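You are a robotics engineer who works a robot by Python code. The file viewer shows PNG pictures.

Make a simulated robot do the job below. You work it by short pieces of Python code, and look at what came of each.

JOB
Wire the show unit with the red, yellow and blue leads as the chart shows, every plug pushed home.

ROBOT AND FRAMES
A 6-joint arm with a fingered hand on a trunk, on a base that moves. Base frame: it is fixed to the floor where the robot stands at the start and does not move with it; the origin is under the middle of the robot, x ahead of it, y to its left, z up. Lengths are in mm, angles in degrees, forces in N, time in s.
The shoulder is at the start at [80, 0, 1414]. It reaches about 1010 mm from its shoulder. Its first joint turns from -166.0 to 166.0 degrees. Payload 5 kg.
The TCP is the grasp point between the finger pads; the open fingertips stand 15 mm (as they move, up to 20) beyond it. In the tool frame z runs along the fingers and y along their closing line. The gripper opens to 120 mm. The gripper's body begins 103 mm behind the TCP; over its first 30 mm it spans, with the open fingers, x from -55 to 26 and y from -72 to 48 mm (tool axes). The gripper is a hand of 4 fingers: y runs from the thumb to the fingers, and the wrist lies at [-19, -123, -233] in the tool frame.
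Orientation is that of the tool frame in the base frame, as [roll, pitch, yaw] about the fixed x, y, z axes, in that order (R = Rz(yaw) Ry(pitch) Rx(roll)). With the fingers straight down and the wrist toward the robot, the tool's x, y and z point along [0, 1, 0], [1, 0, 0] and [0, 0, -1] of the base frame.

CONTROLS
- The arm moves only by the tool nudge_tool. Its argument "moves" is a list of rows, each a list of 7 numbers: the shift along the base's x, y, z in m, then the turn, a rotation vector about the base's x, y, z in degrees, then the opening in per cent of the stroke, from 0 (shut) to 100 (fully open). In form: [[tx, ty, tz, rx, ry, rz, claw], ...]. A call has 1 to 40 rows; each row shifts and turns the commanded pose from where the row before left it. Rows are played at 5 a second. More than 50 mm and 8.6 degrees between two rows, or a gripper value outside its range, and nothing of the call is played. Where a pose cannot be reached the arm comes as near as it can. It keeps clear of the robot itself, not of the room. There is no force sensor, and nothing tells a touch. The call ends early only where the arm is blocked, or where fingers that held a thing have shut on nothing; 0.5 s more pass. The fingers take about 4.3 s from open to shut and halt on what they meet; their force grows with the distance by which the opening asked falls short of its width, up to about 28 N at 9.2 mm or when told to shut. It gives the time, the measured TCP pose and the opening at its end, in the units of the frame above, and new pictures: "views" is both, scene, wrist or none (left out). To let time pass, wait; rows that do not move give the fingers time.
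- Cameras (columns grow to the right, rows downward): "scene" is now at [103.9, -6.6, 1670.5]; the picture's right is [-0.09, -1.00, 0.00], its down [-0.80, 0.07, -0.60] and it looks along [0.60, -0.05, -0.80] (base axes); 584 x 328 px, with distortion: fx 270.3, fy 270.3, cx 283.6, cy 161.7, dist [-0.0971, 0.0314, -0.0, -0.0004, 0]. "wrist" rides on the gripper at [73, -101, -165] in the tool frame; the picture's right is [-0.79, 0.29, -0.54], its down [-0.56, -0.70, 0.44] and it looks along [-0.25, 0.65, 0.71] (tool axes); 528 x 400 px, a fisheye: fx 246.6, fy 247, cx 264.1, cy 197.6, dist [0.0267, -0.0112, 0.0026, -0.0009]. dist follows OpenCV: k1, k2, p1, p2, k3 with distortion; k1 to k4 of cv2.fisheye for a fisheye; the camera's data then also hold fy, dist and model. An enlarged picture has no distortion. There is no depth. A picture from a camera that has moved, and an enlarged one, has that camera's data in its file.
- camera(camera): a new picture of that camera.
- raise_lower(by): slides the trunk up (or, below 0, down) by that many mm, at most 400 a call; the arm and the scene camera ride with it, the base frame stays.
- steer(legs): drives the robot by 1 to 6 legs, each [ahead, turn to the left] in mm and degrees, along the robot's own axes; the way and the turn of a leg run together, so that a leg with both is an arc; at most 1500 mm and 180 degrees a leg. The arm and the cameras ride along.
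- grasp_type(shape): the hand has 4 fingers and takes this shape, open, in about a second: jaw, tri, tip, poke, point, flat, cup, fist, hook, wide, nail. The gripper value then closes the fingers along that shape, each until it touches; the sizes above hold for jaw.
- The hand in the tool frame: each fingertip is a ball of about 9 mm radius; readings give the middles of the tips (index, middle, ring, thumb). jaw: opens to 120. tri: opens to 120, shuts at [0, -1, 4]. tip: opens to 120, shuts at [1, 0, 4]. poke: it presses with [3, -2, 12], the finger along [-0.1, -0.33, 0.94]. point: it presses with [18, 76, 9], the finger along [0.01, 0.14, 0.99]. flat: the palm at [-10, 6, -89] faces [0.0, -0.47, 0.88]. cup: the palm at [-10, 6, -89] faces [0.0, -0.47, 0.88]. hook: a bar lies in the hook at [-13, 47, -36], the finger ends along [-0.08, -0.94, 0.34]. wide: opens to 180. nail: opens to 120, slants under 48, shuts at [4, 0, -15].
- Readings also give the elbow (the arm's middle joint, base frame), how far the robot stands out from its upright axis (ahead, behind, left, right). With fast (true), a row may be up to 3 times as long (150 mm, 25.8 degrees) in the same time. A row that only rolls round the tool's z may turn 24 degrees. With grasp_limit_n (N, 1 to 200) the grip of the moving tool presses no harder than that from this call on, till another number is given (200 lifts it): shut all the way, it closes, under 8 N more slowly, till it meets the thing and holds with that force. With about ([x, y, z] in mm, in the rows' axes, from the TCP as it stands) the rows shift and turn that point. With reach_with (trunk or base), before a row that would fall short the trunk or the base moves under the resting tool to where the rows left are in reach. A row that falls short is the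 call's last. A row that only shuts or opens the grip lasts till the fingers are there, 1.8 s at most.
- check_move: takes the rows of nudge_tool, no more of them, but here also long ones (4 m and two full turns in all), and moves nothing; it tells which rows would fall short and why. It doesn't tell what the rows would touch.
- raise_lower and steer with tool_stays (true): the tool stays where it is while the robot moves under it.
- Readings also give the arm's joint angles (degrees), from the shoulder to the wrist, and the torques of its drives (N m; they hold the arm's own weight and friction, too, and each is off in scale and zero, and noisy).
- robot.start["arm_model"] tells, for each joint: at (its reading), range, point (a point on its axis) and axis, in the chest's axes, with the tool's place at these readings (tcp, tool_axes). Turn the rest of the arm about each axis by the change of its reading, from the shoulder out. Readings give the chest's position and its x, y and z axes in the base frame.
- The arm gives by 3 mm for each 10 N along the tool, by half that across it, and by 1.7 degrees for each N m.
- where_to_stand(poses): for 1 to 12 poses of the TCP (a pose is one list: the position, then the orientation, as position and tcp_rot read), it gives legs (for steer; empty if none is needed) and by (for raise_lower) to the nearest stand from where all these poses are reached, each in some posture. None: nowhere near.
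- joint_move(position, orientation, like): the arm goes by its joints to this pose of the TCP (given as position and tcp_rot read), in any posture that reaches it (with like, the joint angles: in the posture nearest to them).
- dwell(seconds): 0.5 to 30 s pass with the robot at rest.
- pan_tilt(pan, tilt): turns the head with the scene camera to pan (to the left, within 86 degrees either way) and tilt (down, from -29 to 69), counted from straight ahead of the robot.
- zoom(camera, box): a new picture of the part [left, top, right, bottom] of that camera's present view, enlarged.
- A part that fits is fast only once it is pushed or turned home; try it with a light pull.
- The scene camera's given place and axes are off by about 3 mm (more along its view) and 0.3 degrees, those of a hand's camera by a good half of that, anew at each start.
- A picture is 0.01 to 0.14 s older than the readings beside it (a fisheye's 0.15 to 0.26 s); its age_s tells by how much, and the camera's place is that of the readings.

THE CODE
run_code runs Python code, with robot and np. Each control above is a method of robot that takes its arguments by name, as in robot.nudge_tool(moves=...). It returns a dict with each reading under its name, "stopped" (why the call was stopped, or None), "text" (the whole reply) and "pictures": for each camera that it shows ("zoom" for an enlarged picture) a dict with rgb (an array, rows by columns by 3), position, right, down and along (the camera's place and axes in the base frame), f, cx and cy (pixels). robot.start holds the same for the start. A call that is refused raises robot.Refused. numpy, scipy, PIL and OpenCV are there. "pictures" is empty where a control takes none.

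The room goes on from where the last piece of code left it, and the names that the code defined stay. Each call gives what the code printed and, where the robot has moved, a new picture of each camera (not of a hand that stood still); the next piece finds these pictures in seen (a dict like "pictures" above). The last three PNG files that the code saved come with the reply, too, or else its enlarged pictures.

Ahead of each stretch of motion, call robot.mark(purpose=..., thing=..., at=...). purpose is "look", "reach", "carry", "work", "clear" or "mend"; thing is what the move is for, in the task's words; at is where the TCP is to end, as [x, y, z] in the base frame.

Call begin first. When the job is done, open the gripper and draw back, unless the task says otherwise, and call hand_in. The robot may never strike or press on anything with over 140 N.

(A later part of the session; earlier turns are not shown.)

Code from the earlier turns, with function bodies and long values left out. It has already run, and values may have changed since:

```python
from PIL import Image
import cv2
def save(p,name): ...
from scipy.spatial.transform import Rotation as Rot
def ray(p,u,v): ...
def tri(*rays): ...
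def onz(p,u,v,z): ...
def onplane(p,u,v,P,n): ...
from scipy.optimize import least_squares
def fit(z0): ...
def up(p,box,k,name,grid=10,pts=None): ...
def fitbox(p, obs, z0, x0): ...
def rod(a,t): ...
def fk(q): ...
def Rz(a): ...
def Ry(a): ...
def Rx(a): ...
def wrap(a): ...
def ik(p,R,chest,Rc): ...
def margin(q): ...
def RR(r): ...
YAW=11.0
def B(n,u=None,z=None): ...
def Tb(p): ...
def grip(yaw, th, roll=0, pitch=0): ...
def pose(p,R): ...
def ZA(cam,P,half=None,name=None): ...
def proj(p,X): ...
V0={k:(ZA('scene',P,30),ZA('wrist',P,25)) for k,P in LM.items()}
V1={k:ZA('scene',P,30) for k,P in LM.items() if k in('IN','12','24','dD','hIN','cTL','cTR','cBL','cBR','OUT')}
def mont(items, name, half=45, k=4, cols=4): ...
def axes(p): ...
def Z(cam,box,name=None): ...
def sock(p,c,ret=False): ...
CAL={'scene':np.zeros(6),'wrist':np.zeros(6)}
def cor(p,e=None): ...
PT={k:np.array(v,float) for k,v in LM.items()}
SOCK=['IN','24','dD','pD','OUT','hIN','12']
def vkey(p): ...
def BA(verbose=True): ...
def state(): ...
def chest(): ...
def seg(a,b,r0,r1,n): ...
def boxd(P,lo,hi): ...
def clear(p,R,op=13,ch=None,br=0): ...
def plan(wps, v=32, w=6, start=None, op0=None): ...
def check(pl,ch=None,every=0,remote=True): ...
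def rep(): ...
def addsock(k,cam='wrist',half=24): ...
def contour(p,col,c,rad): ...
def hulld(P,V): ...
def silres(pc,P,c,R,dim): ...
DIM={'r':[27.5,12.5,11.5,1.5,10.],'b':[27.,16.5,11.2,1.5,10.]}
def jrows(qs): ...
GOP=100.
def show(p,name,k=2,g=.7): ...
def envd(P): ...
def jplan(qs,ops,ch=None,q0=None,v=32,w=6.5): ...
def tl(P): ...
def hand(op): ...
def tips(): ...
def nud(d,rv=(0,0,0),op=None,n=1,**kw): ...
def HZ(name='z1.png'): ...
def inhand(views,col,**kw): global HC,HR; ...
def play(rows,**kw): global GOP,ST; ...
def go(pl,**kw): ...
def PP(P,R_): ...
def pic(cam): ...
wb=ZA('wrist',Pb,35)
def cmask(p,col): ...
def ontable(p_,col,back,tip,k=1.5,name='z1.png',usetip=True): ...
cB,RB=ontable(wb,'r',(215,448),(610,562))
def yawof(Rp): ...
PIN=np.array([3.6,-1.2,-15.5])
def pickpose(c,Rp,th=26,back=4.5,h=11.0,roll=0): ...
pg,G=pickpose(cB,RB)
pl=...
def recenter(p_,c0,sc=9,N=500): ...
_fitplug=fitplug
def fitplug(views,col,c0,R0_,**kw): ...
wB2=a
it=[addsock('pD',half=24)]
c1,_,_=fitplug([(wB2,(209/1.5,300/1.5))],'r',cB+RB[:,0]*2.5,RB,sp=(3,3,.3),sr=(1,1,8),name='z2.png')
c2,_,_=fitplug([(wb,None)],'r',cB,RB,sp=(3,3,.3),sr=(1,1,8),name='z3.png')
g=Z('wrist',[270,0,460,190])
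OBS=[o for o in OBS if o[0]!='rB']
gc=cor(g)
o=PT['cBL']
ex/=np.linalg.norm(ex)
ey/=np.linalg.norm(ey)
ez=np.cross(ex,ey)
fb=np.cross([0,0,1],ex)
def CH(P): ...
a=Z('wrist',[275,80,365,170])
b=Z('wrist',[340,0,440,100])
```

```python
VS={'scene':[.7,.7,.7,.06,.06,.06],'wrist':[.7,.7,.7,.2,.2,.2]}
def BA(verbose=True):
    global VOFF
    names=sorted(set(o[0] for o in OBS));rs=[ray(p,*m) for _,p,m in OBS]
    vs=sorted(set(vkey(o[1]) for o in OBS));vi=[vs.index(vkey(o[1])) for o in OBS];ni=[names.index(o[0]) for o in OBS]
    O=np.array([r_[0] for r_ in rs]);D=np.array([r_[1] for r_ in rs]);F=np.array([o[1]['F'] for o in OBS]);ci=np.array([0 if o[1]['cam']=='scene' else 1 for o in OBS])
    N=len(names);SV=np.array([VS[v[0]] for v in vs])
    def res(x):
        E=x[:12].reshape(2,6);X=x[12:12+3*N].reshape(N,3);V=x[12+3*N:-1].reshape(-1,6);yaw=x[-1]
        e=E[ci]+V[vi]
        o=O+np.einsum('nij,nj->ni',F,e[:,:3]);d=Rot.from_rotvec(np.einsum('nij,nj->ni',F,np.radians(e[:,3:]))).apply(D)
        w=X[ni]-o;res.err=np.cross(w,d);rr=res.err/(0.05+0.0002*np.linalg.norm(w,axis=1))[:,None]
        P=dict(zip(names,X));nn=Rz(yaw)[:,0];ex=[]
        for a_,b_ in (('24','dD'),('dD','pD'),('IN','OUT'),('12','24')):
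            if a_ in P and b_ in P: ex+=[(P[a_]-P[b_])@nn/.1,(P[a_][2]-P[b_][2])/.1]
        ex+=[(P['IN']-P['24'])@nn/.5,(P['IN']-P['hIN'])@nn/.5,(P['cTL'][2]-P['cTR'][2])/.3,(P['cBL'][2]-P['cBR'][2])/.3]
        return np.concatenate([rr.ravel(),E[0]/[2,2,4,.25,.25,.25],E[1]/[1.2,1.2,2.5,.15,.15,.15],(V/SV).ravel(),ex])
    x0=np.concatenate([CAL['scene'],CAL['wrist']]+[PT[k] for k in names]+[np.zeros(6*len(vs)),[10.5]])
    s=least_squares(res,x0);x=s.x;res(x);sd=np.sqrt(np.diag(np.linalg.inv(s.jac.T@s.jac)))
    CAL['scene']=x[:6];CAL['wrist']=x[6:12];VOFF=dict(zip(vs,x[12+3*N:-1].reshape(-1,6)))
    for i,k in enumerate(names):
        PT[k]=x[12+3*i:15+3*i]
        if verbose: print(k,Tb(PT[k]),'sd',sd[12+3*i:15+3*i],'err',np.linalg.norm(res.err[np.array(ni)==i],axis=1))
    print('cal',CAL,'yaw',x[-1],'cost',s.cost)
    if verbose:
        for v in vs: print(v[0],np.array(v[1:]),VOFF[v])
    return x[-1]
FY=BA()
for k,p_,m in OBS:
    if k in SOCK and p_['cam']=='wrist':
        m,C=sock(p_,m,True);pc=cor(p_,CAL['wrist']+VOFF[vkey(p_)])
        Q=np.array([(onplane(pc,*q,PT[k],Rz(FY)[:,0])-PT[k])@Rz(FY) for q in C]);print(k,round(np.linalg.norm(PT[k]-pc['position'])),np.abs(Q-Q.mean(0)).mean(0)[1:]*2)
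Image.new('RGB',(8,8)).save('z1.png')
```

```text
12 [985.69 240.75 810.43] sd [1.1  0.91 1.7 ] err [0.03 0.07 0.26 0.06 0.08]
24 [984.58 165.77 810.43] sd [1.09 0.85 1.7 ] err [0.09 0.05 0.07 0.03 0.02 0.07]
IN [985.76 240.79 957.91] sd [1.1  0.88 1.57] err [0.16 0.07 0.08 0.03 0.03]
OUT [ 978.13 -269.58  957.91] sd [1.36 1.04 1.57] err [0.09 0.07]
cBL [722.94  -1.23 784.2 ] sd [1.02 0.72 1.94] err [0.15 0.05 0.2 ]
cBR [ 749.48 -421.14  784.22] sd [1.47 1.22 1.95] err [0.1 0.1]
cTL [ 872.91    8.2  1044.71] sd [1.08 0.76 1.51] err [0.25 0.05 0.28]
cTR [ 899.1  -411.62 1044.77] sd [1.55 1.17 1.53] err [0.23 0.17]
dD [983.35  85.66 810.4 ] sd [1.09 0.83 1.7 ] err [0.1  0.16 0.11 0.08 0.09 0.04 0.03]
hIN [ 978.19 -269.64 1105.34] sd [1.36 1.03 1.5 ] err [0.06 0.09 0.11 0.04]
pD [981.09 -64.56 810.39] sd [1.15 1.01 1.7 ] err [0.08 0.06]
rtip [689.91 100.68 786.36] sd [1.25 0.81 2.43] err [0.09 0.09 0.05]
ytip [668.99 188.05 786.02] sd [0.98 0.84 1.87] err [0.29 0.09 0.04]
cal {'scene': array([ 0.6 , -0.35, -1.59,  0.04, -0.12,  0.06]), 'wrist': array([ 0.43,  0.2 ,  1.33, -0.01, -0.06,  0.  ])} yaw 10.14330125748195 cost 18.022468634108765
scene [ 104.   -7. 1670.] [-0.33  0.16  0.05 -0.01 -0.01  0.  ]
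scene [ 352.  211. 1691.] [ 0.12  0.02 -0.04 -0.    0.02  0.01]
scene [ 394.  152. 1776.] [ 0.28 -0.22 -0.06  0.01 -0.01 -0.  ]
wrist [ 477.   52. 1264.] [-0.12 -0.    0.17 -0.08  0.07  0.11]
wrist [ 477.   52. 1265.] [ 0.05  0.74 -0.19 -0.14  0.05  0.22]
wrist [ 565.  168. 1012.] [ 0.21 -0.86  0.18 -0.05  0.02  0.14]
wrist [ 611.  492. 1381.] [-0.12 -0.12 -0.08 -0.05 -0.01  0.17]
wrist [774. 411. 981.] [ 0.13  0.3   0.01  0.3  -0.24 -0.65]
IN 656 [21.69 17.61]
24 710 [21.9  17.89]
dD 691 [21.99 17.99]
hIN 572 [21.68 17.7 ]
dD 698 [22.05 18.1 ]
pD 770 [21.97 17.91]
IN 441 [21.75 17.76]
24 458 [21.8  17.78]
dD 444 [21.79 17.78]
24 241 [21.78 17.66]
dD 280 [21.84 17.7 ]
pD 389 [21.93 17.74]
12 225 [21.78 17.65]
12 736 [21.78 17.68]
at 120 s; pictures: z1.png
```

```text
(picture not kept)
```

```python
RU=Rz(FY);U0=PT['24'].copy()
SK={k:U0+RU@np.array([0,a_,b_]) for k,(a_,b_) in {'12':(75,0),'24':(0,0),'dD':(-80.05,0),'pD':(-230.2,0),'IN':(75,147.45),'OUT':(-435.3,147.45),'hIN':(-435.3,294.9)}.items()}
FC=np.array([[0,a_*10.89,b_*8.85] for a_,b_ in((1,1),(1,-1),(-1,-1),(-1,1))])@RU.T
def cor(p,e=None):
    e=CAL[p['cam']]+p.get('off',0) if e is None else e
    q=dict(p);F=p['F'];R=Rot.from_rotvec(F@np.radians(e[3:])).as_matrix()
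    q['position']=np.array(p['position'])+F@e[:3]
    for k in('right','down','along'): q[k]=R@np.array(p[k])
    return q
def locate(keys,cam='wrist',show_=None):
    D=[];p0=pic(cam)
    for k in keys:
        uv=proj(cor(p0),SK[k]+FC*1.5);half=max(22 if cam=='wrist' else 28,np.ptp(uv,axis=0).max()*.7)
        p_=ZA(cam,SK[k],half);m,C=sock(p_,proj(cor(p_),SK[k])[0],True)
        pr=proj(cor(p_),SK[k]+FC);pr=pr-pr.mean(0)+C.mean(0);C=C[[np.argmin(np.linalg.norm(C-q,axis=1)) for q in pr]];D.append((k,p_,m,C))
    def res(e):
        o=[e/np.array([1.5,1.5,1.5,.4,.4,.4] if cam=='wrist' else [1.5,1.5,1.5,.1,.1,.1])]
        for k,p_,m,C in D:
            pc=cor(p_,CAL[cam]+e);o+=[(proj(pc,SK[k])[0]-m)/.5,(proj(pc,SK[k]+FC)-C).ravel()/1.0]
        return np.concatenate(o)
    s=least_squares(res,np.zeros(6));print('view off',s.x,'cost',round(s.cost,1))
    if show_: mont([(k,p_,m) for k,p_,m,C in D],show_,half=100,k=2,cols=len(D))
    return s.x
def truepose(off):
    # tool pose corrected by the view's offset
    w=pic('wrist');a,b=cor(w),cor(dict(w,off=off));Rd=Rot.from_matrix(axes(b)@np.linalg.inv(axes(a))).as_matrix()
    p,R=state();return b['position']+Rd@(p-a['position']),Rd@R
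TZ=780.4
off=locate(['12','24','dD','pD']);pt,Rt=truepose(off);print(Tb(pt),Tb(state()[0]))
a=dict(wB2,off=off)
cB,RB,_=fitplug([(a,(210/1.5,301/1.5))],'r',B(871,159.5,TZ+6.2),Rz(YAW+12),sp=(3,3,3),sr=(1,1,8),name='z2.png')
```

```text
view off [ 0.15 -0.02 -0.03  0.26 -0.24 -0.73] cost 3.3
[868.46 158.55 799.74] [867.91 159.12 799.3 ]
d [-0.66  0.18  0.75 -0.87  0.39 -0.07] sd [0.1  0.36 0.64 0.93 0.71 0.43] dim [27.6  12.81 11.8   2.08  9.2 ] shift [-0. -0.] cost 51.2
centre [870.32 159.54 787.35] tip [892.82 164.29 787.19] roll,pitch,yaw [-0.87  0.39 11.92]
at 120 s; pictures: z2.png
```

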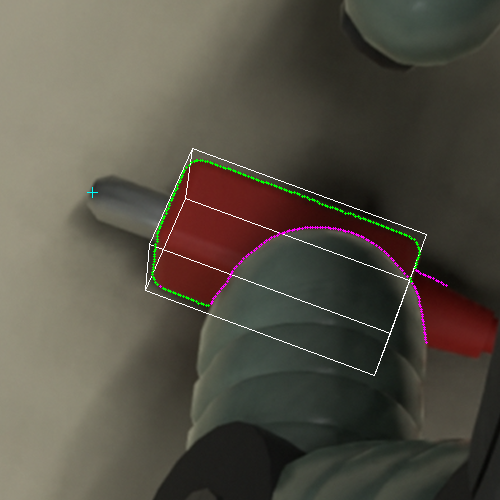

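```python
pg,G=pickpose(cB,RB,th=27,back=4.5,h=10.8)
robot.mark(purpose='reach',thing='red lead, plug for 24 V',at=pg.tolist())
go(plan([(pg,G,20)],v=9,start=(pt,Rt)));print(Tb(pg),tips())
off=locate(['24','dD']);pt,Rt=truepose(off);print(Tb(pt),Tb(pt+Rt@PIN))
a=HZ();a['off']=off
cB,RB,_=fitplug([(a,None)],'r',cB,RB,sp=(3,3,3),sr=(1,1,8),name='z2.png')
```

```text
5 rows; joint margin 45.1 {'chart': (93.6, 'palm', 0), 'unit': (100.1, 'index', 3), 'table': (-1.9, 'tips', 4), 'blue': (104.7, 'wrist', 4), 'wall': (885.8, 'index', 3), 'legs': (134.9, 'palm', 4), 'floor': (778.5, 'tips', 4)}
t 121.9 TCP(table) [868.89 159.44 775.7 ] rot [-179.6, -27.1, 21.9] open 25.0 stopped None
 tips [3.8, 21.6, -15.4] [2.4, -21.9, -17.2] q [74.9, 5.1, 0.0, 81.1, -41.8, -67.8, 112.3] tau [0.62, 10.39, 0.37, 7.57, -0.95, 0.74, 0.19]
[869.91 158.23 775.76] [[869.49 137.45 791.01]
 [859.1  179.73 792.24]]
view off [-1.32 -0.49  0.38  0.07  0.22 -0.01] cost 1.6
[869.79 158.95 775.78] [865.82 159.34 791.24]
d [-0.02 -0.45 -0.88 -0.7   0.02  0.05] sd [0.07 0.24 0.4  0.86 0.72 0.45] dim [27.6  12.81 11.8   2.08  9.2 ] shift [-0. -0.] cost 25.5
centre [870.39 159.09 786.48] tip [892.89 163.86 786.31] roll,pitch,yaw [-1.57  0.41 11.97]
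at 122 s; pictures: scene, wrist, z1.png, z2.png
```

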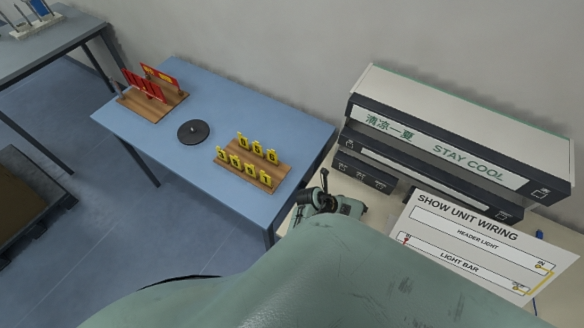

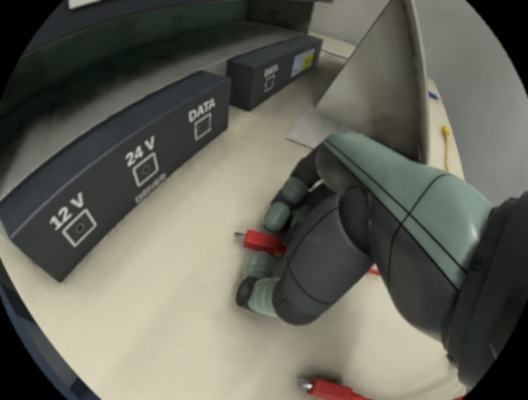

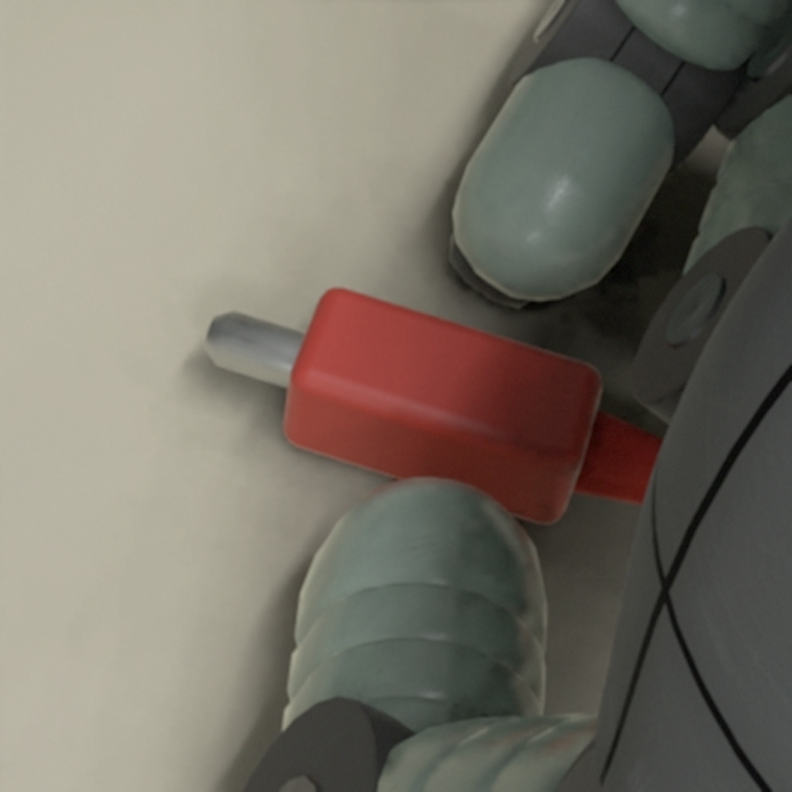

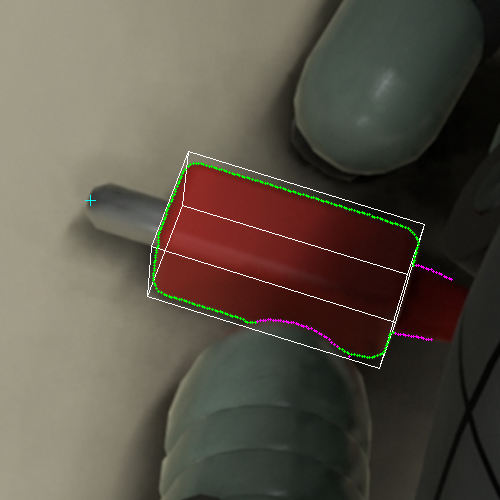

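```python
nud((0,0,-2.2));print(tips())
play([[0,0,0,0,0,0,0]]*3,grasp_limit_n=6);print(tips())
off=locate(['24','dD']);pt,Rt=truepose(off);print(Tb(pt),Tb(pt+Rt@PIN))
a=HZ();a['off']=off
c,Rp,_=fitplug([(a,None)],'r',cB,RB,sp=(2,2,.5),sr=(3,2,8),name='z2.png')
```

```text
t 122.3 TCP(table) [868.64 158.67 774.8 ] rot [-179.6, -27.2, 21.9] open 25.0 stopped None
 tips [3.8, 21.6, -15.4] [2.4, -21.9, -17.2] q [74.9, 5.2, 0.0, 80.7, -41.9, -67.5, 112.6] tau [0.31, 9.9, 0.39, 6.91, -1.08, 0.59, 0.16]
[[869.21 136.68 790.1 ]
 [858.82 178.96 791.33]]
t 124.2 TCP(table) [868.52 158.59 775.  ] rot [-179.6, -27.2, 21.9] open 6.6 stopped None
 tips [4.4, 11.2, -13.2] [2.9, -16.3, -17.2] q [74.9, 5.2, 0.0, 80.8, -41.9, -67.5, 112.6] tau [0.25, 9.61, 0.28, 7.37, -1.03, 0.6, 0.13]
[[868.61 147.11 788.68]
 [860.22 173.47 791.72]]
view off [-0.47  0.24  0.43  0.01  0.13  0.15] cost 0.7
[868.64 158.49 774.53] [864.62 158.85 789.97]
d [ 0.51  2.21  0.27  0.08 -0.07  4.15] sd [0.09 0.22 0.38 1.61 1.01 0.63] dim [27.6  12.81 11.8   2.08  9.2 ] shift [0. 0.] cost 44.4
centre [870.44 161.36 786.68] tip [892.53 167.75 786.5 ] roll,pitch,yaw [-1.46  0.45 16.12]
at 124 s; pictures: scene, wrist, z1.png, z2.png
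```

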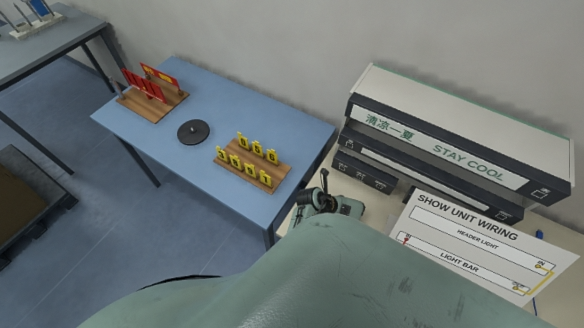

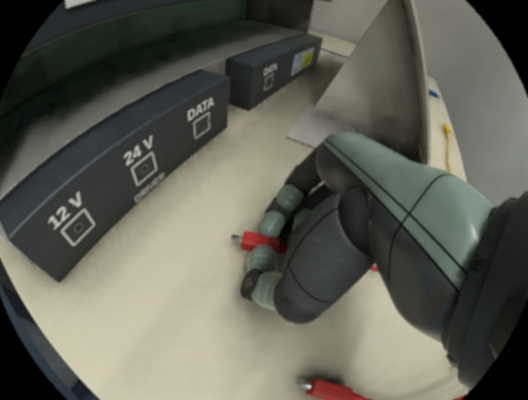

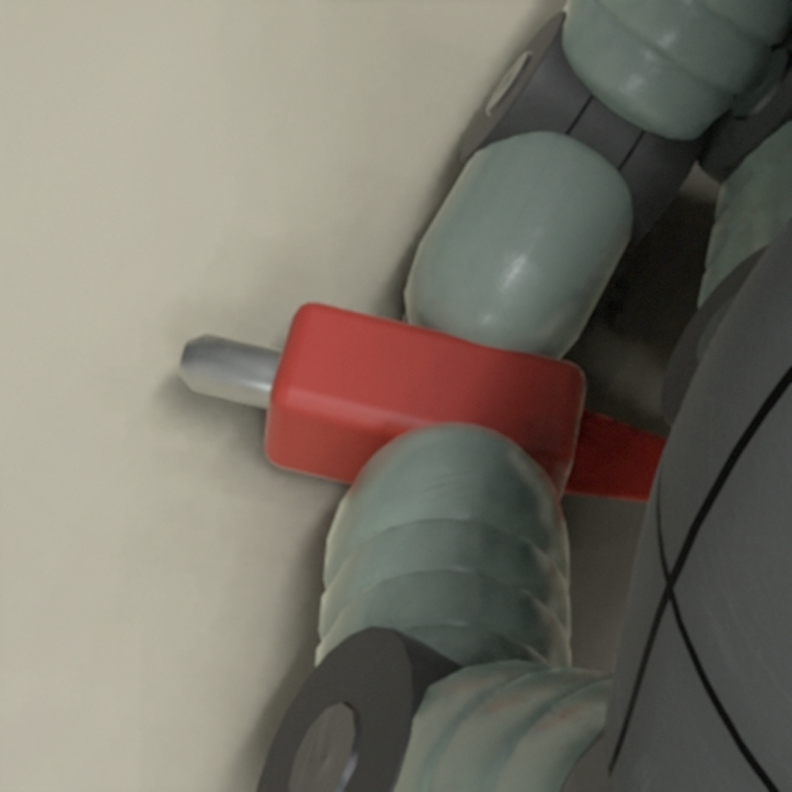

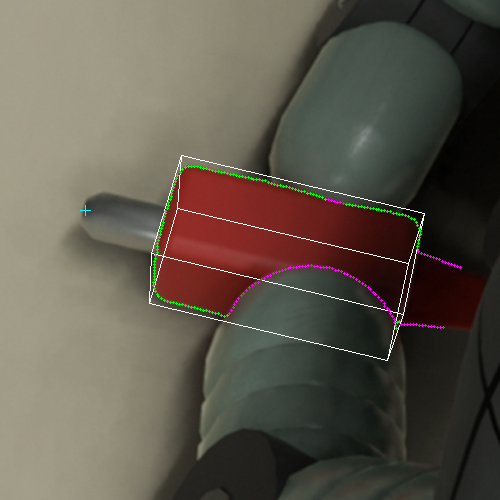

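```python
HC=Rt.T@(c-pt);HR=Rt.T@Rp;print(HC,HR[:,0])
COL='r'
def tiplen(): return DIM[COL][0]/2+DIM[COL][4]
def inspose(k,gap,roll=0,du=0,dz=0):
    Rp_=RU@Rx(roll);R_=Rp_@HR.T
    return SK[k]+RU@np.array([-gap-tiplen(),du,dz])-R_@HC,R_
print(clear(*inspose('24',-9.5,-3)))
p1,R1=inspose('24',6,-3);p2,_=inspose('24',35,-3)
robot.mark(purpose='carry',thing='red lead, plug for 24 V',at=p1.tolist())
go(plan([(pt+[0,0,12],Rt,0),(p2,R1,0),(p1,R1,0)],v=14,w=4,start=(pt,Rt)))
def measure(k,keys,tp=None,sp=(.7,.4,.4),sr=(3,3,3)):
    global HC,HR,pt,Rt,off,hz
    off=locate(keys);pt,Rt=truepose(off)
    hz=Z('wrist',[192,185,292,285]);hz['off']=off
    c,Rp,_=fitplug([(hz,tp)],COL,pt+Rt@HC,Rt@HR,sp=sp,sr=sr,name='z2.png')
    HC=Rt.T@(c-pt);HR=Rt.T@Rp
    e=(c+Rp[:,0]*tiplen()-SK[k])@RU;print('TIP-SOCKET (n,u,z)',e,'rpy',Rot.from_matrix(RU.T@Rp).as_euler('xyz',degrees=True))
    im=cv2.resize((255*(hz['rgb']/255.)**.7).astype(np.uint8),None,fx=2,fy=2,interpolation=cv2.INTER_CUBIC)
    for P,cl in((SK[k],(0,255,0)),(c+Rp[:,0]*tiplen(),(0,255,255))):
        q=proj(cor(hz),P)[0]*2+.5;cv2.drawMarker(im,(int(q[0]),int(q[1])),cl,cv2.MARKER_CROSS,9,1)
    Image.fromarray(im).save('z1.png');return e
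e=measure('24',['12','dD'])
```

```text
[ 7.6  -2.54 -9.74] [ 0.88 -0.09  0.46]
(array([ 73.53,  28.15,   0.  ,  50.35, -47.24, -75.33, 132.33]), {'chart': (151.9, 'palm'), 'unit': (2.2, 'cam'), 'table': (20.3, 'tips'), 'blue': (92.7, 'wrist'), 'wall': (898.2, 'index'), 'legs': (204.5, 'palm'), 'floor': (800.7, 'tips')})
11 rows; joint margin 35.1 {'chart': (96.8, 'palm', 1), 'unit': (17.7, 'cam', 10), 'table': (2.4, 'tips', 0), 'blue': (92.4, 'wrist', 7), 'wall': (888.5, 'index', 0), 'legs': (137.0, 'palm', 0), 'floor': (782.8, 'tips', 0)}
t 126.8 TCP(table) [955.5  164.81 797.9 ] rot [178.6, -27.5, 6.0] open 6.6 stopped None
 tips [4.4, 11.2, -13.2] [2.9, -16.3, -17.2] q [73.1, 25.5, 0.0, 55.0, -46.8, -76.9, 130.6] tau [0.41, 15.04, 0.36, 6.65, -1.16, -0.12, 0.09]
view off [0.22 1.8  1.75 0.27 0.24 0.09] cost 4.2
d [-1.65 -0.67  0.56  1.19 -1.15 -0.25] sd [0.08 0.17 0.29 1.74 1.3  0.78] dim [27.6  12.81 11.8   2.08  9.2 ] shift [-0.01  0.01] cost 49.4
centre [955.3  165.91 808.69] tip [978.3  165.58 809.01] roll,pitch,yaw [-2.16 -0.81 -0.8 ]
TIP-SOCKET (n,u,z) [-6.28 -0.28 -1.41] rpy [-2.16 -0.81  0.05]
at 127 s; pictures: scene, wrist, z2.png, z1.png
```

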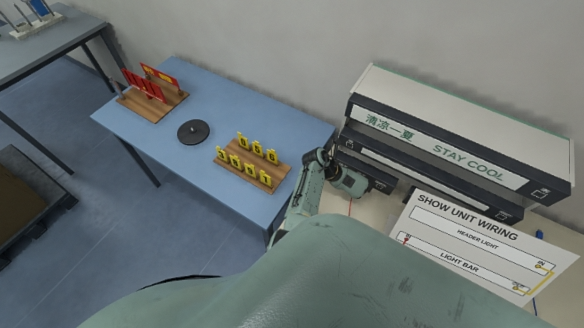

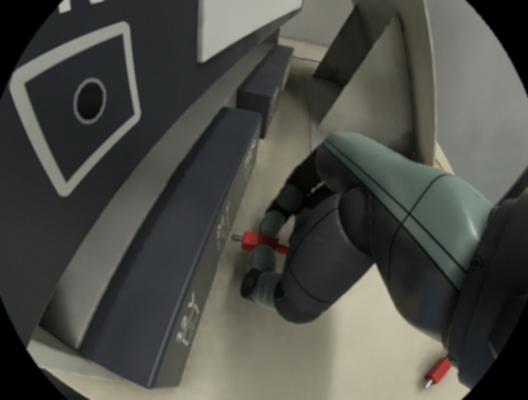

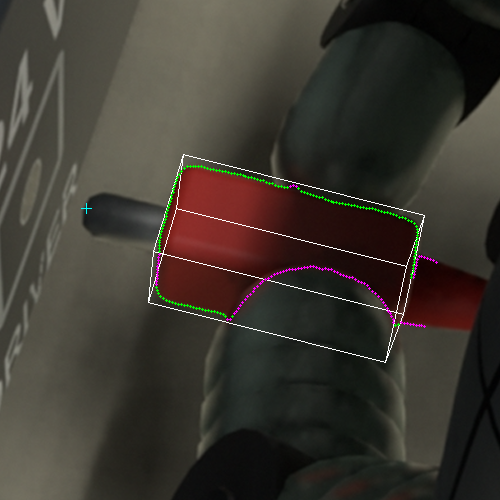

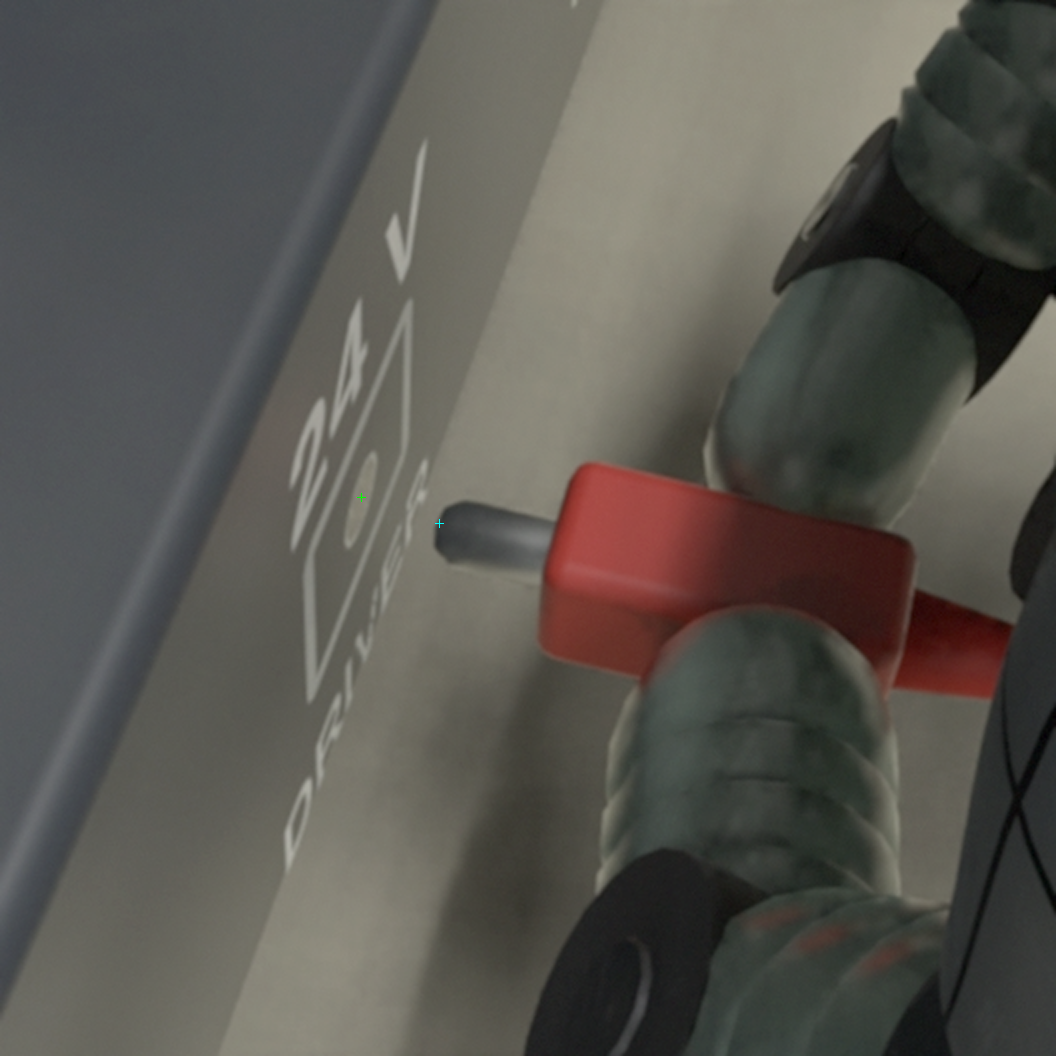

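```python
_w=robot.start['pictures']['wrist'];_R=RR(robot.start)
CAMP=_R.T@(np.array(_w['position'])-robot.start['position']);CAMR=_R.T@Rot.from_matrix(axes(_w)).as_matrix();print(CAMP)
def toolfrom(p_):
    F=Rot.from_matrix(p_['F']).as_matrix();R=F@CAMR.T;p=np.array(p_['position'])-R@CAMP
    a,b=cor(p_,CAL['wrist']),cor(p_);Rd=Rot.from_matrix(axes(b)@np.linalg.inv(axes(a))).as_matrix()
    return b['position']+Rd@(p-a['position']),Rd@R
p_,R_=toolfrom(a);print('grasp-time HC',R_.T@(c-p_));HC=R_.T@(c-p_)
def sock(p,c,ret=False):
    g=cv2.cvtColor(np.asarray(p['rgb']).astype(np.uint8),cv2.COLOR_RGB2GRAY).astype(np.float32)
    bg=cv2.GaussianBlur(cv2.morphologyEx(cv2.GaussianBlur(g,(0,0),1),cv2.MORPH_OPEN,np.ones((35,35))),(0,0),5);g=g-bg
    x,y=int(c[0]),int(c[1]);w=g[max(0,y-170):y+170,max(0,x-170):x+170];th=np.percentile(w,99)*.5
    k=4;G=cv2.resize(g,None,fx=k,fy=k,interpolation=cv2.INTER_CUBIC)
    for fac in (1,.8,.6,.45):
        cs,h=cv2.findContours((G>th*fac).astype(np.uint8),cv2.RETR_CCOMP,cv2.CHAIN_APPROX_NONE);best=None
        for cc,hh in zip(cs,h[0]):
            if hh[3]>=0 and cv2.contourArea(cc)>4000 and cv2.pointPolygonTest(cc,(float(c[0]*k),float(c[1]*k)),True)>-60:
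                if best is None or cv2.contourArea(cc)>cv2.contourArea(best): best=cc
        if best is not None: break
    P=best[:,0].astype(float);hull=cv2.convexHull(best)
    for e in np.arange(0.004,0.1,0.002):
        ap=cv2.approxPolyDP(hull,e*cv2.arcLength(hull,True),True)[:,0].astype(float)
        if len(ap)<=4:break
    Ls=[]
    for i in range(4):
        A,Bq=ap[i],ap[(i+1)%4];d=Bq-A;L=np.linalg.norm(d);d/=L;nn=np.array([-d[1],d[0]])
        t=(P-A)@d/L;m=(t>.15)&(t<.85)&(abs((P-A)@nn)<10)
        vx,vy,x0,y0=cv2.fitLine(P[m].astype(np.float32),cv2.DIST_HUBER,0,.01,.01).ravel()
        Ls.append(np.cross([x0,y0,1.],[x0+vx*100.,y0+vy*100.,1.]))
    C=[np.cross(Ls[i-1],Ls[i]) for i in range(4)];C=np.array([q/q[2] for q in C])
    m=np.cross(np.cross(C[0],C[2]),np.cross(C[1],C[3]));m=m[:2]/m[2];m=(m+.5)/k-.5
    return (m,(C[:,:2]+.5)/k-.5) if ret else m
def locate(keys,cam='wrist',show_=None):
    global REF
    D=[];p0=pic(cam)
    for k in keys:
      try:
        uv=proj(cor(p0),SK[k]+FC*1.5);half=max(22 if cam=='wrist' else 28,np.ptp(uv,axis=0).max()*.6)
        p_=ZA(cam,SK[k],min(half,150));m,C=sock(p_,proj(cor(p_),SK[k])[0],True)
        pr=proj(cor(p_),SK[k]+FC);pr=pr-pr.mean(0)+C.mean(0);C=C[[np.argmin(np.linalg.norm(C-q,axis=1)) for q in pr]]
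        if np.abs(C-pr).max()>.08*np.ptp(pr,axis=0).max(): print(k,'bad shape');continue
        D.append((k,p_,m,C))
      except Exception as ex: print(k,'not found')
    def res(e):
        o=[e/np.array([1.5,1.5,1.5,.4,.4,.4] if cam=='wrist' else [1.5,1.5,1.5,.1,.1,.1])]
        for k,p_,m,C in D:
            pc=cor(p_,CAL[cam]+e);sc=pc['f']/((SK[k]-pc['position'])@pc['along']);d=proj(pc,SK[k])[0]-m
            o+=[d/(.3+.05*sc),(proj(pc,SK[k]+FC)-C-d).ravel()/(.7+.04*sc)]
        return np.concatenate(o)
    s=least_squares(res,np.zeros(6));print([d[0] for d in D],'view off',s.x,'cost',round(s.cost,1),'pose spread',np.ptp([d[1]['position'] for d in D]+[p0['position']],axis=0))
    return s.x
def measure(k,keys,tp=None,sp=(.7,.4,.4),sr=(3,3,3)):
    global HC,HR,pt,Rt,off,hz
    off=locate(keys)
    hz=Z('wrist',[192,185,292,285]);hz['off']=off;pt,Rt=toolfrom(hz)
    c,Rp,_=fitplug([(hz,None if tp is None else (np.array(tp)-.5)/2)],COL,pt+Rt@HC,Rt@HR,sp=sp,sr=sr,name='z2.png')
    HC=Rt.T@(c-pt);HR=Rt.T@Rp;print('HC',HC,HR[:,0])
    e=(c+Rp[:,0]*tiplen()-SK[k])@RU;print('TIP-SOCKET (n,u,z)',e,'rpy',Rot.from_matrix(RU.T@Rp).as_euler('xyz',degrees=True))
    im=cv2.resize((255*(hz['rgb']/255.)**.7).astype(np.uint8),None,fx=2,fy=2,interpolation=cv2.INTER_CUBIC)
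    for P,cl in((SK[k],(0,255,0)),(c+Rp[:,0]*tiplen(),(0,255,255))):
        q=proj(cor(hz),P)[0]*2+.5;cv2.drawMarker(im,(int(q[0]+.5),int(q[1]+.5)),cl,cv2.MARKER_CROSS,9,1)
    Image.fromarray(im).save('z1.png');return e
e=measure('24',['12','24','dD','IN'],tp=(437,532))
```

```text
[  72.5  -100.93 -165.63]
grasp-time HC [  5.9   -2.15 -10.57]
IN not found
['12', '24', 'dD'] view off [0.52 1.45 1.79 0.21 0.16 0.11] cost 31.6 pose spread [0. 0. 0.]
d [-0.06 -0.02 -0.11 -1.81  0.56  0.68] sd [0.07 0.18 0.29 1.61 1.05 0.63] dim [27.6  12.81 11.8   2.08  9.2 ] shift [-0. -0.] cost 52.6
centre [955.25 165.96 809.08] tip [978.25 165.84 809.25] roll,pitch,yaw [-3.89 -0.44 -0.29]
HC [  5.8   -2.13 -10.5 ] [ 0.89 -0.1   0.45]
TIP-SOCKET (n,u,z) [-6.33 -0.02 -1.17] rpy [-3.89 -0.44  0.57]
at 127 s; pictures: z2.png, z1.png
```

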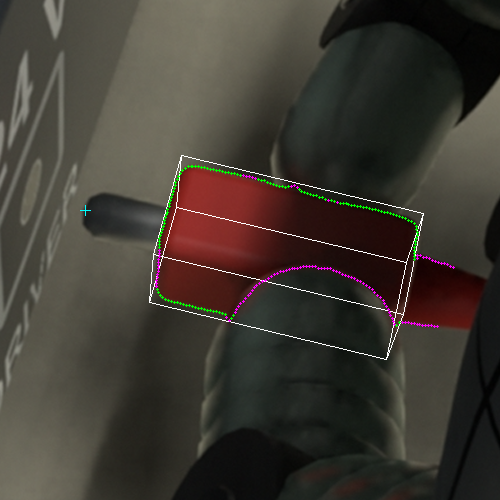

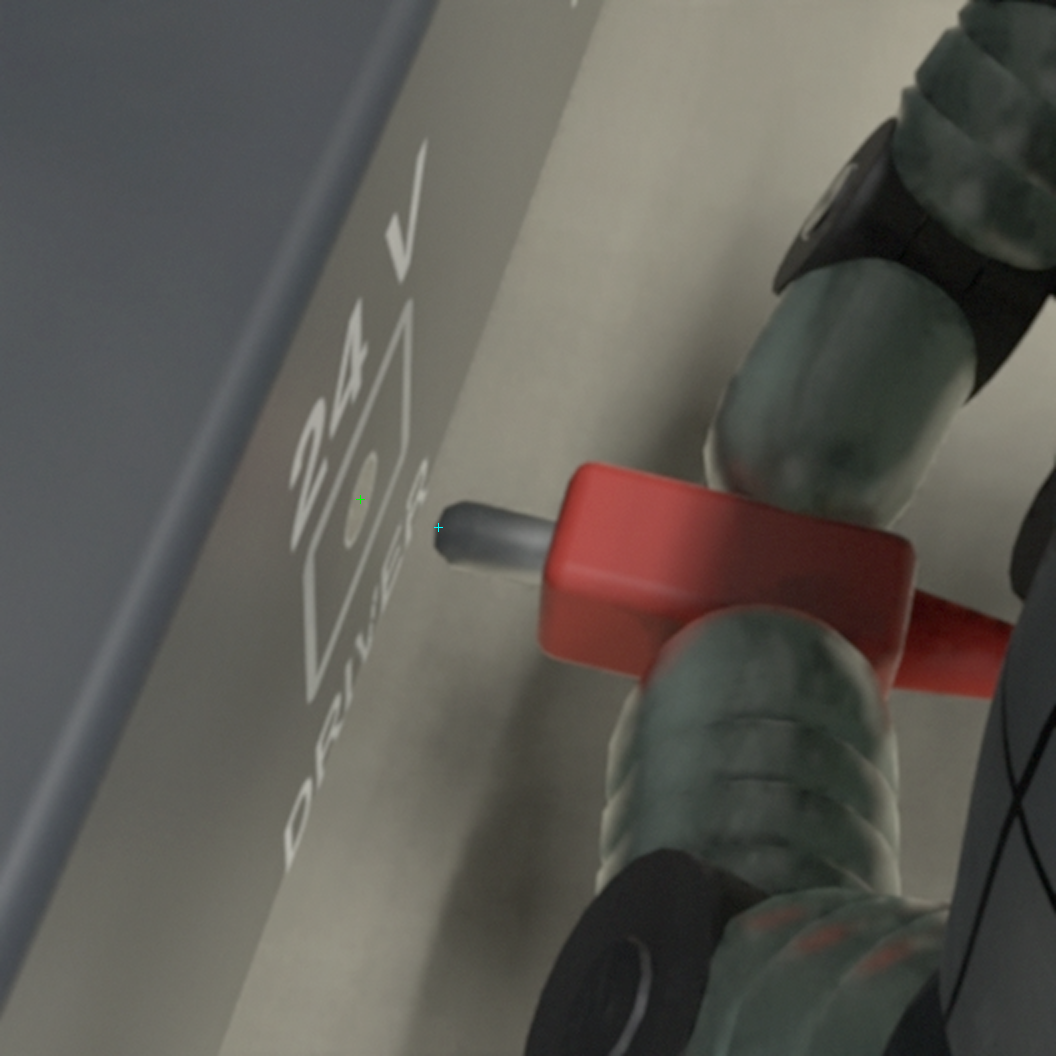

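```python
def un(d,n=1,op=None,rv=(0,0,0),**kw):
    return play([[*(RU@np.array(d,float)/1000/n),*(RU@np.array(rv,float)/n),GOP if op is None else op]]*n,**kw)
robot.mark(purpose='work',thing='red plug into the 24 V socket',at=inspose('24',-9.5,-3)[0].tolist())
un((5.5,-.2,1.2),2)
e=measure('24',['12','24','dD'])
```

```text
t 127.5 TCP(table) [958.84 164.16 799.6 ] rot [178.6, -27.5, 6.0] open 6.6 stopped None
 tips [4.4, 11.2, -13.2] [2.9, -16.3, -17.2] q [73.3, 26.3, 0.0, 53.8, -46.9, -76.5, 130.8] tau [0.68, 15.09, 0.87, 6.53, -1.16, -0.07, 0.04]
24 not found
['12', 'dD'] view off [-0.37  1.17  1.83  0.41  0.19  0.26] cost 6.7 pose spread [0.  0.1 0.1]
d [-0.16  0.46 -0.1   1.68 -0.91  1.35] sd [0.08 0.17 0.29 1.82 1.16 0.7 ] dim [27.6  12.81 11.8   2.08  9.2 ] shift [ 0.   -0.01] cost 47.1
centre [961.5  165.61 809.92] tip [984.49 166.03 810.43] roll,pitch,yaw [-2.47 -1.27  1.05]
HC [  5.56  -2.57 -10.48] [ 0.89 -0.12  0.44]
TIP-SOCKET (n,u,z) [-0.09  0.26  0.  ] rpy [-2.47 -1.27  1.9 ]
at 129 s; pictures: scene, wrist, z2.png, z1.png
```

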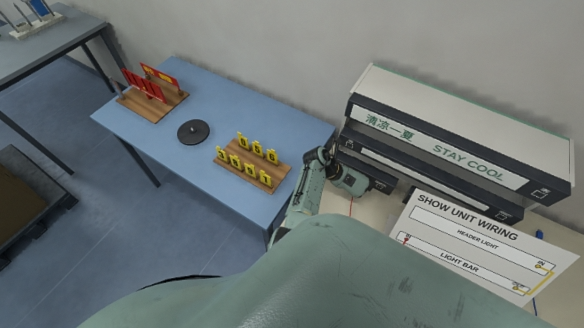

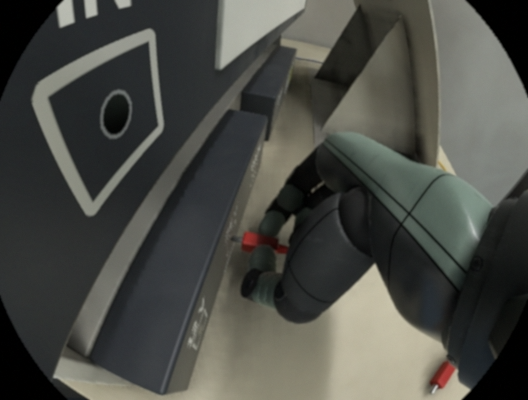

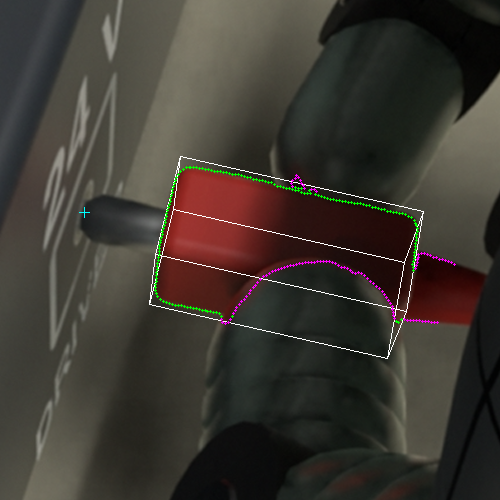

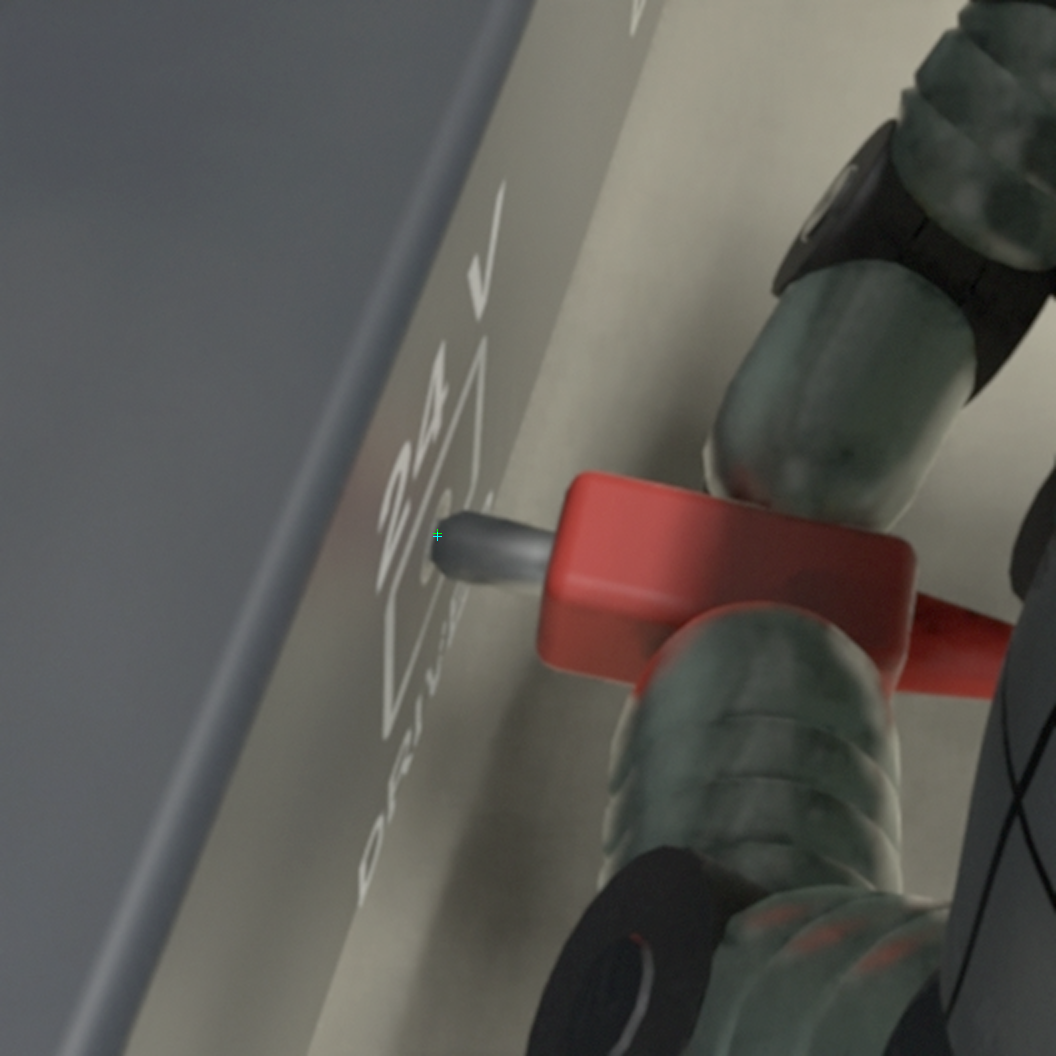

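```python
un((4,.2,0),2)
e=measure('24',['12','dD'])
```

```text
t 129.4 TCP(table) [963.13 165.26 800.  ] rot [178.6, -27.5, 6.0] open 6.7 stopped None
 tips [4.4, 11.2, -13.2] [2.0, -15.8, -16.6] q [73.4, 27.1, 0.0, 52.5, -47.0, -76.2, 131.1] tau [-0.07, 16.75, 0.33, 7.23, -1.31, 0.75, 0.22]
['12', 'dD'] view off [-1.49  1.47  1.87  0.34  0.14  0.22] cost 11.3 pose spread [0. 0. 0.]
d [-1.   -0.37  0.29  0.12  0.2   0.5 ] sd [0.08 0.18 0.29 1.85 1.09 0.7 ] dim [27.6  12.81 11.8   2.08  9.2 ] shift [-0.01  0.01] cost 47.2
centre [963.61 165.21 810.23] tip [986.6  165.81 810.67] roll,pitch,yaw [-2.4  -1.1   1.49]
HC [  4.85  -2.09 -11.17] [ 0.89 -0.13  0.44]
TIP-SOCKET (n,u,z) [2.02 0.08 0.24] rpy [-2.4  -1.1   2.35]
at 129 s; pictures: scene, wrist, z2.png, z1.png
```

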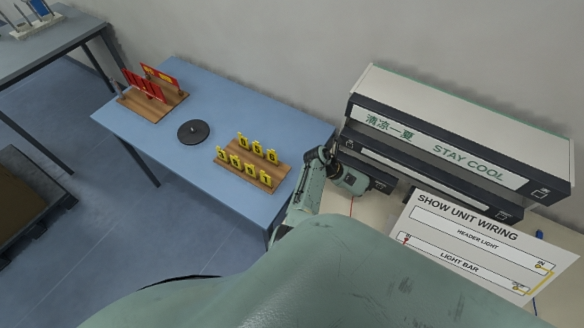

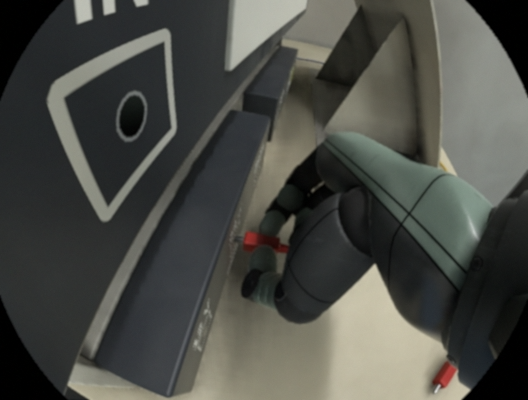

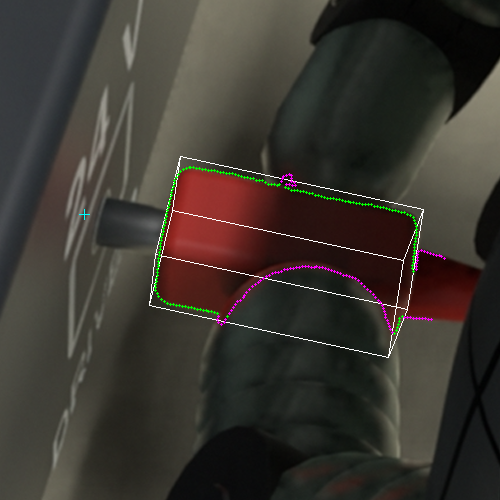

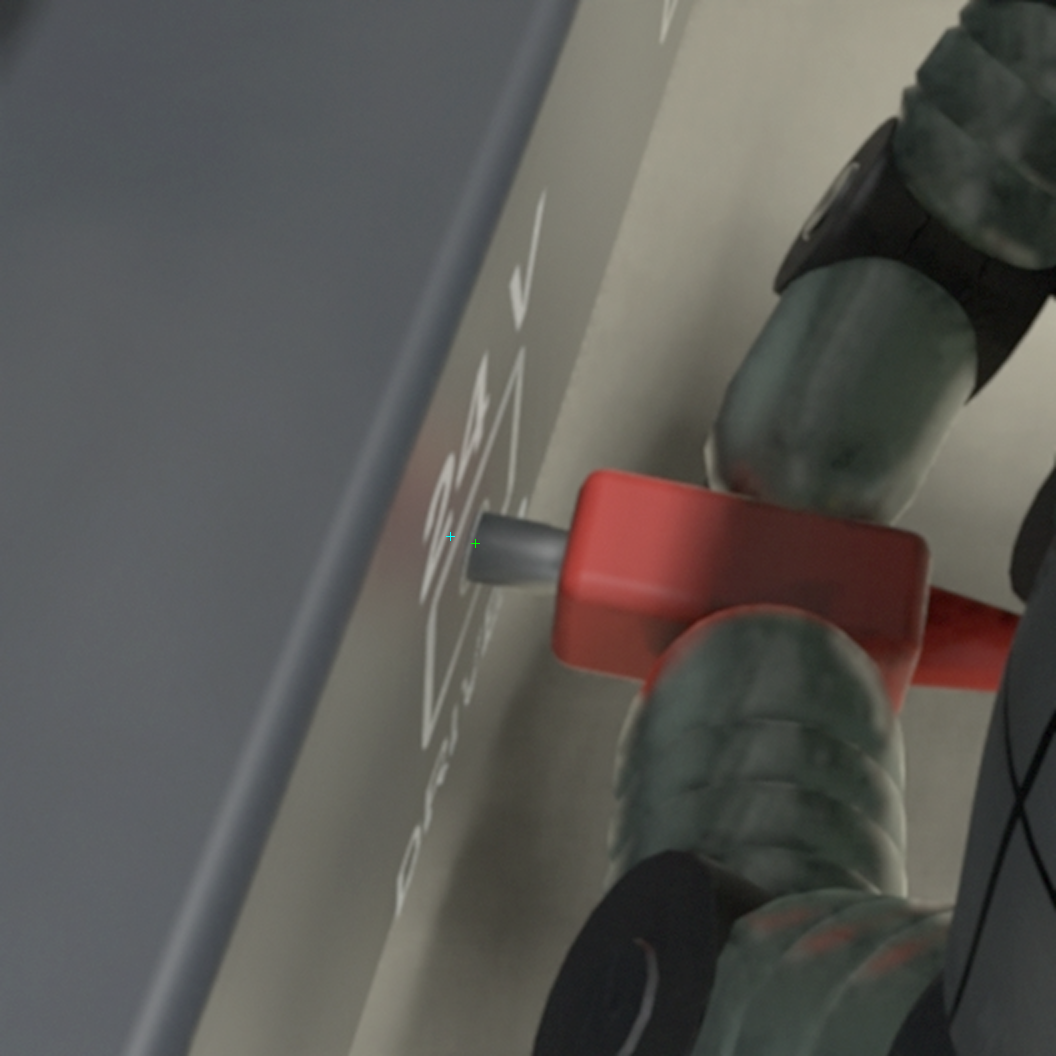

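```python
play([[*(RU@[0,.0005,0]),0,0,0,0],[*(RU@[0,.0003,0]),0,0,0,0],[*(RU@[.002,0,0]),0,0,0,0],[*(RU@[.002,0,0]),0,0,0,0]],grasp_limit_n=14)
e=measure('24',['12','dD'],sp=(2,.6,.6))
```

```text
t 130.5 TCP(table) [964.05 164.78 799.7 ] rot [178.6, -27.5, 5.9] open 5.4 stopped None
 tips [5.0, 10.2, -14.4] [3.2, -15.1, -17.7] q [73.3, 27.8, 0.0, 51.2, -47.1, -75.9, 131.6] tau [-0.52, 18.44, 0.36, 8.1, -1.47, 1.81, 0.32]
['12', 'dD'] view off [-0.28  1.12  0.31  0.36  0.2   0.24] cost 9.7 pose spread [0. 0. 0.]
d [-0.14 -0.07  0.1   0.11 -0.11 -1.75] sd [0.08 0.22 0.36 1.93 1.14 0.73] dim [27.6  12.81 11.8   2.08  9.2 ] shift [-0.  0.] cost 52.1
centre [965.05 165.92 810.34] tip [988.05 165.81 810.82] roll,pitch,yaw [-2.26 -1.19 -0.29]
HC [  4.78  -2.   -11.31] [ 0.89 -0.1   0.44]
TIP-SOCKET (n,u,z) [3.47 0.09 0.39] rpy [-2.26 -1.19  0.56]
at 130 s; pictures: scene, wrist, z2.png, z1.png
```

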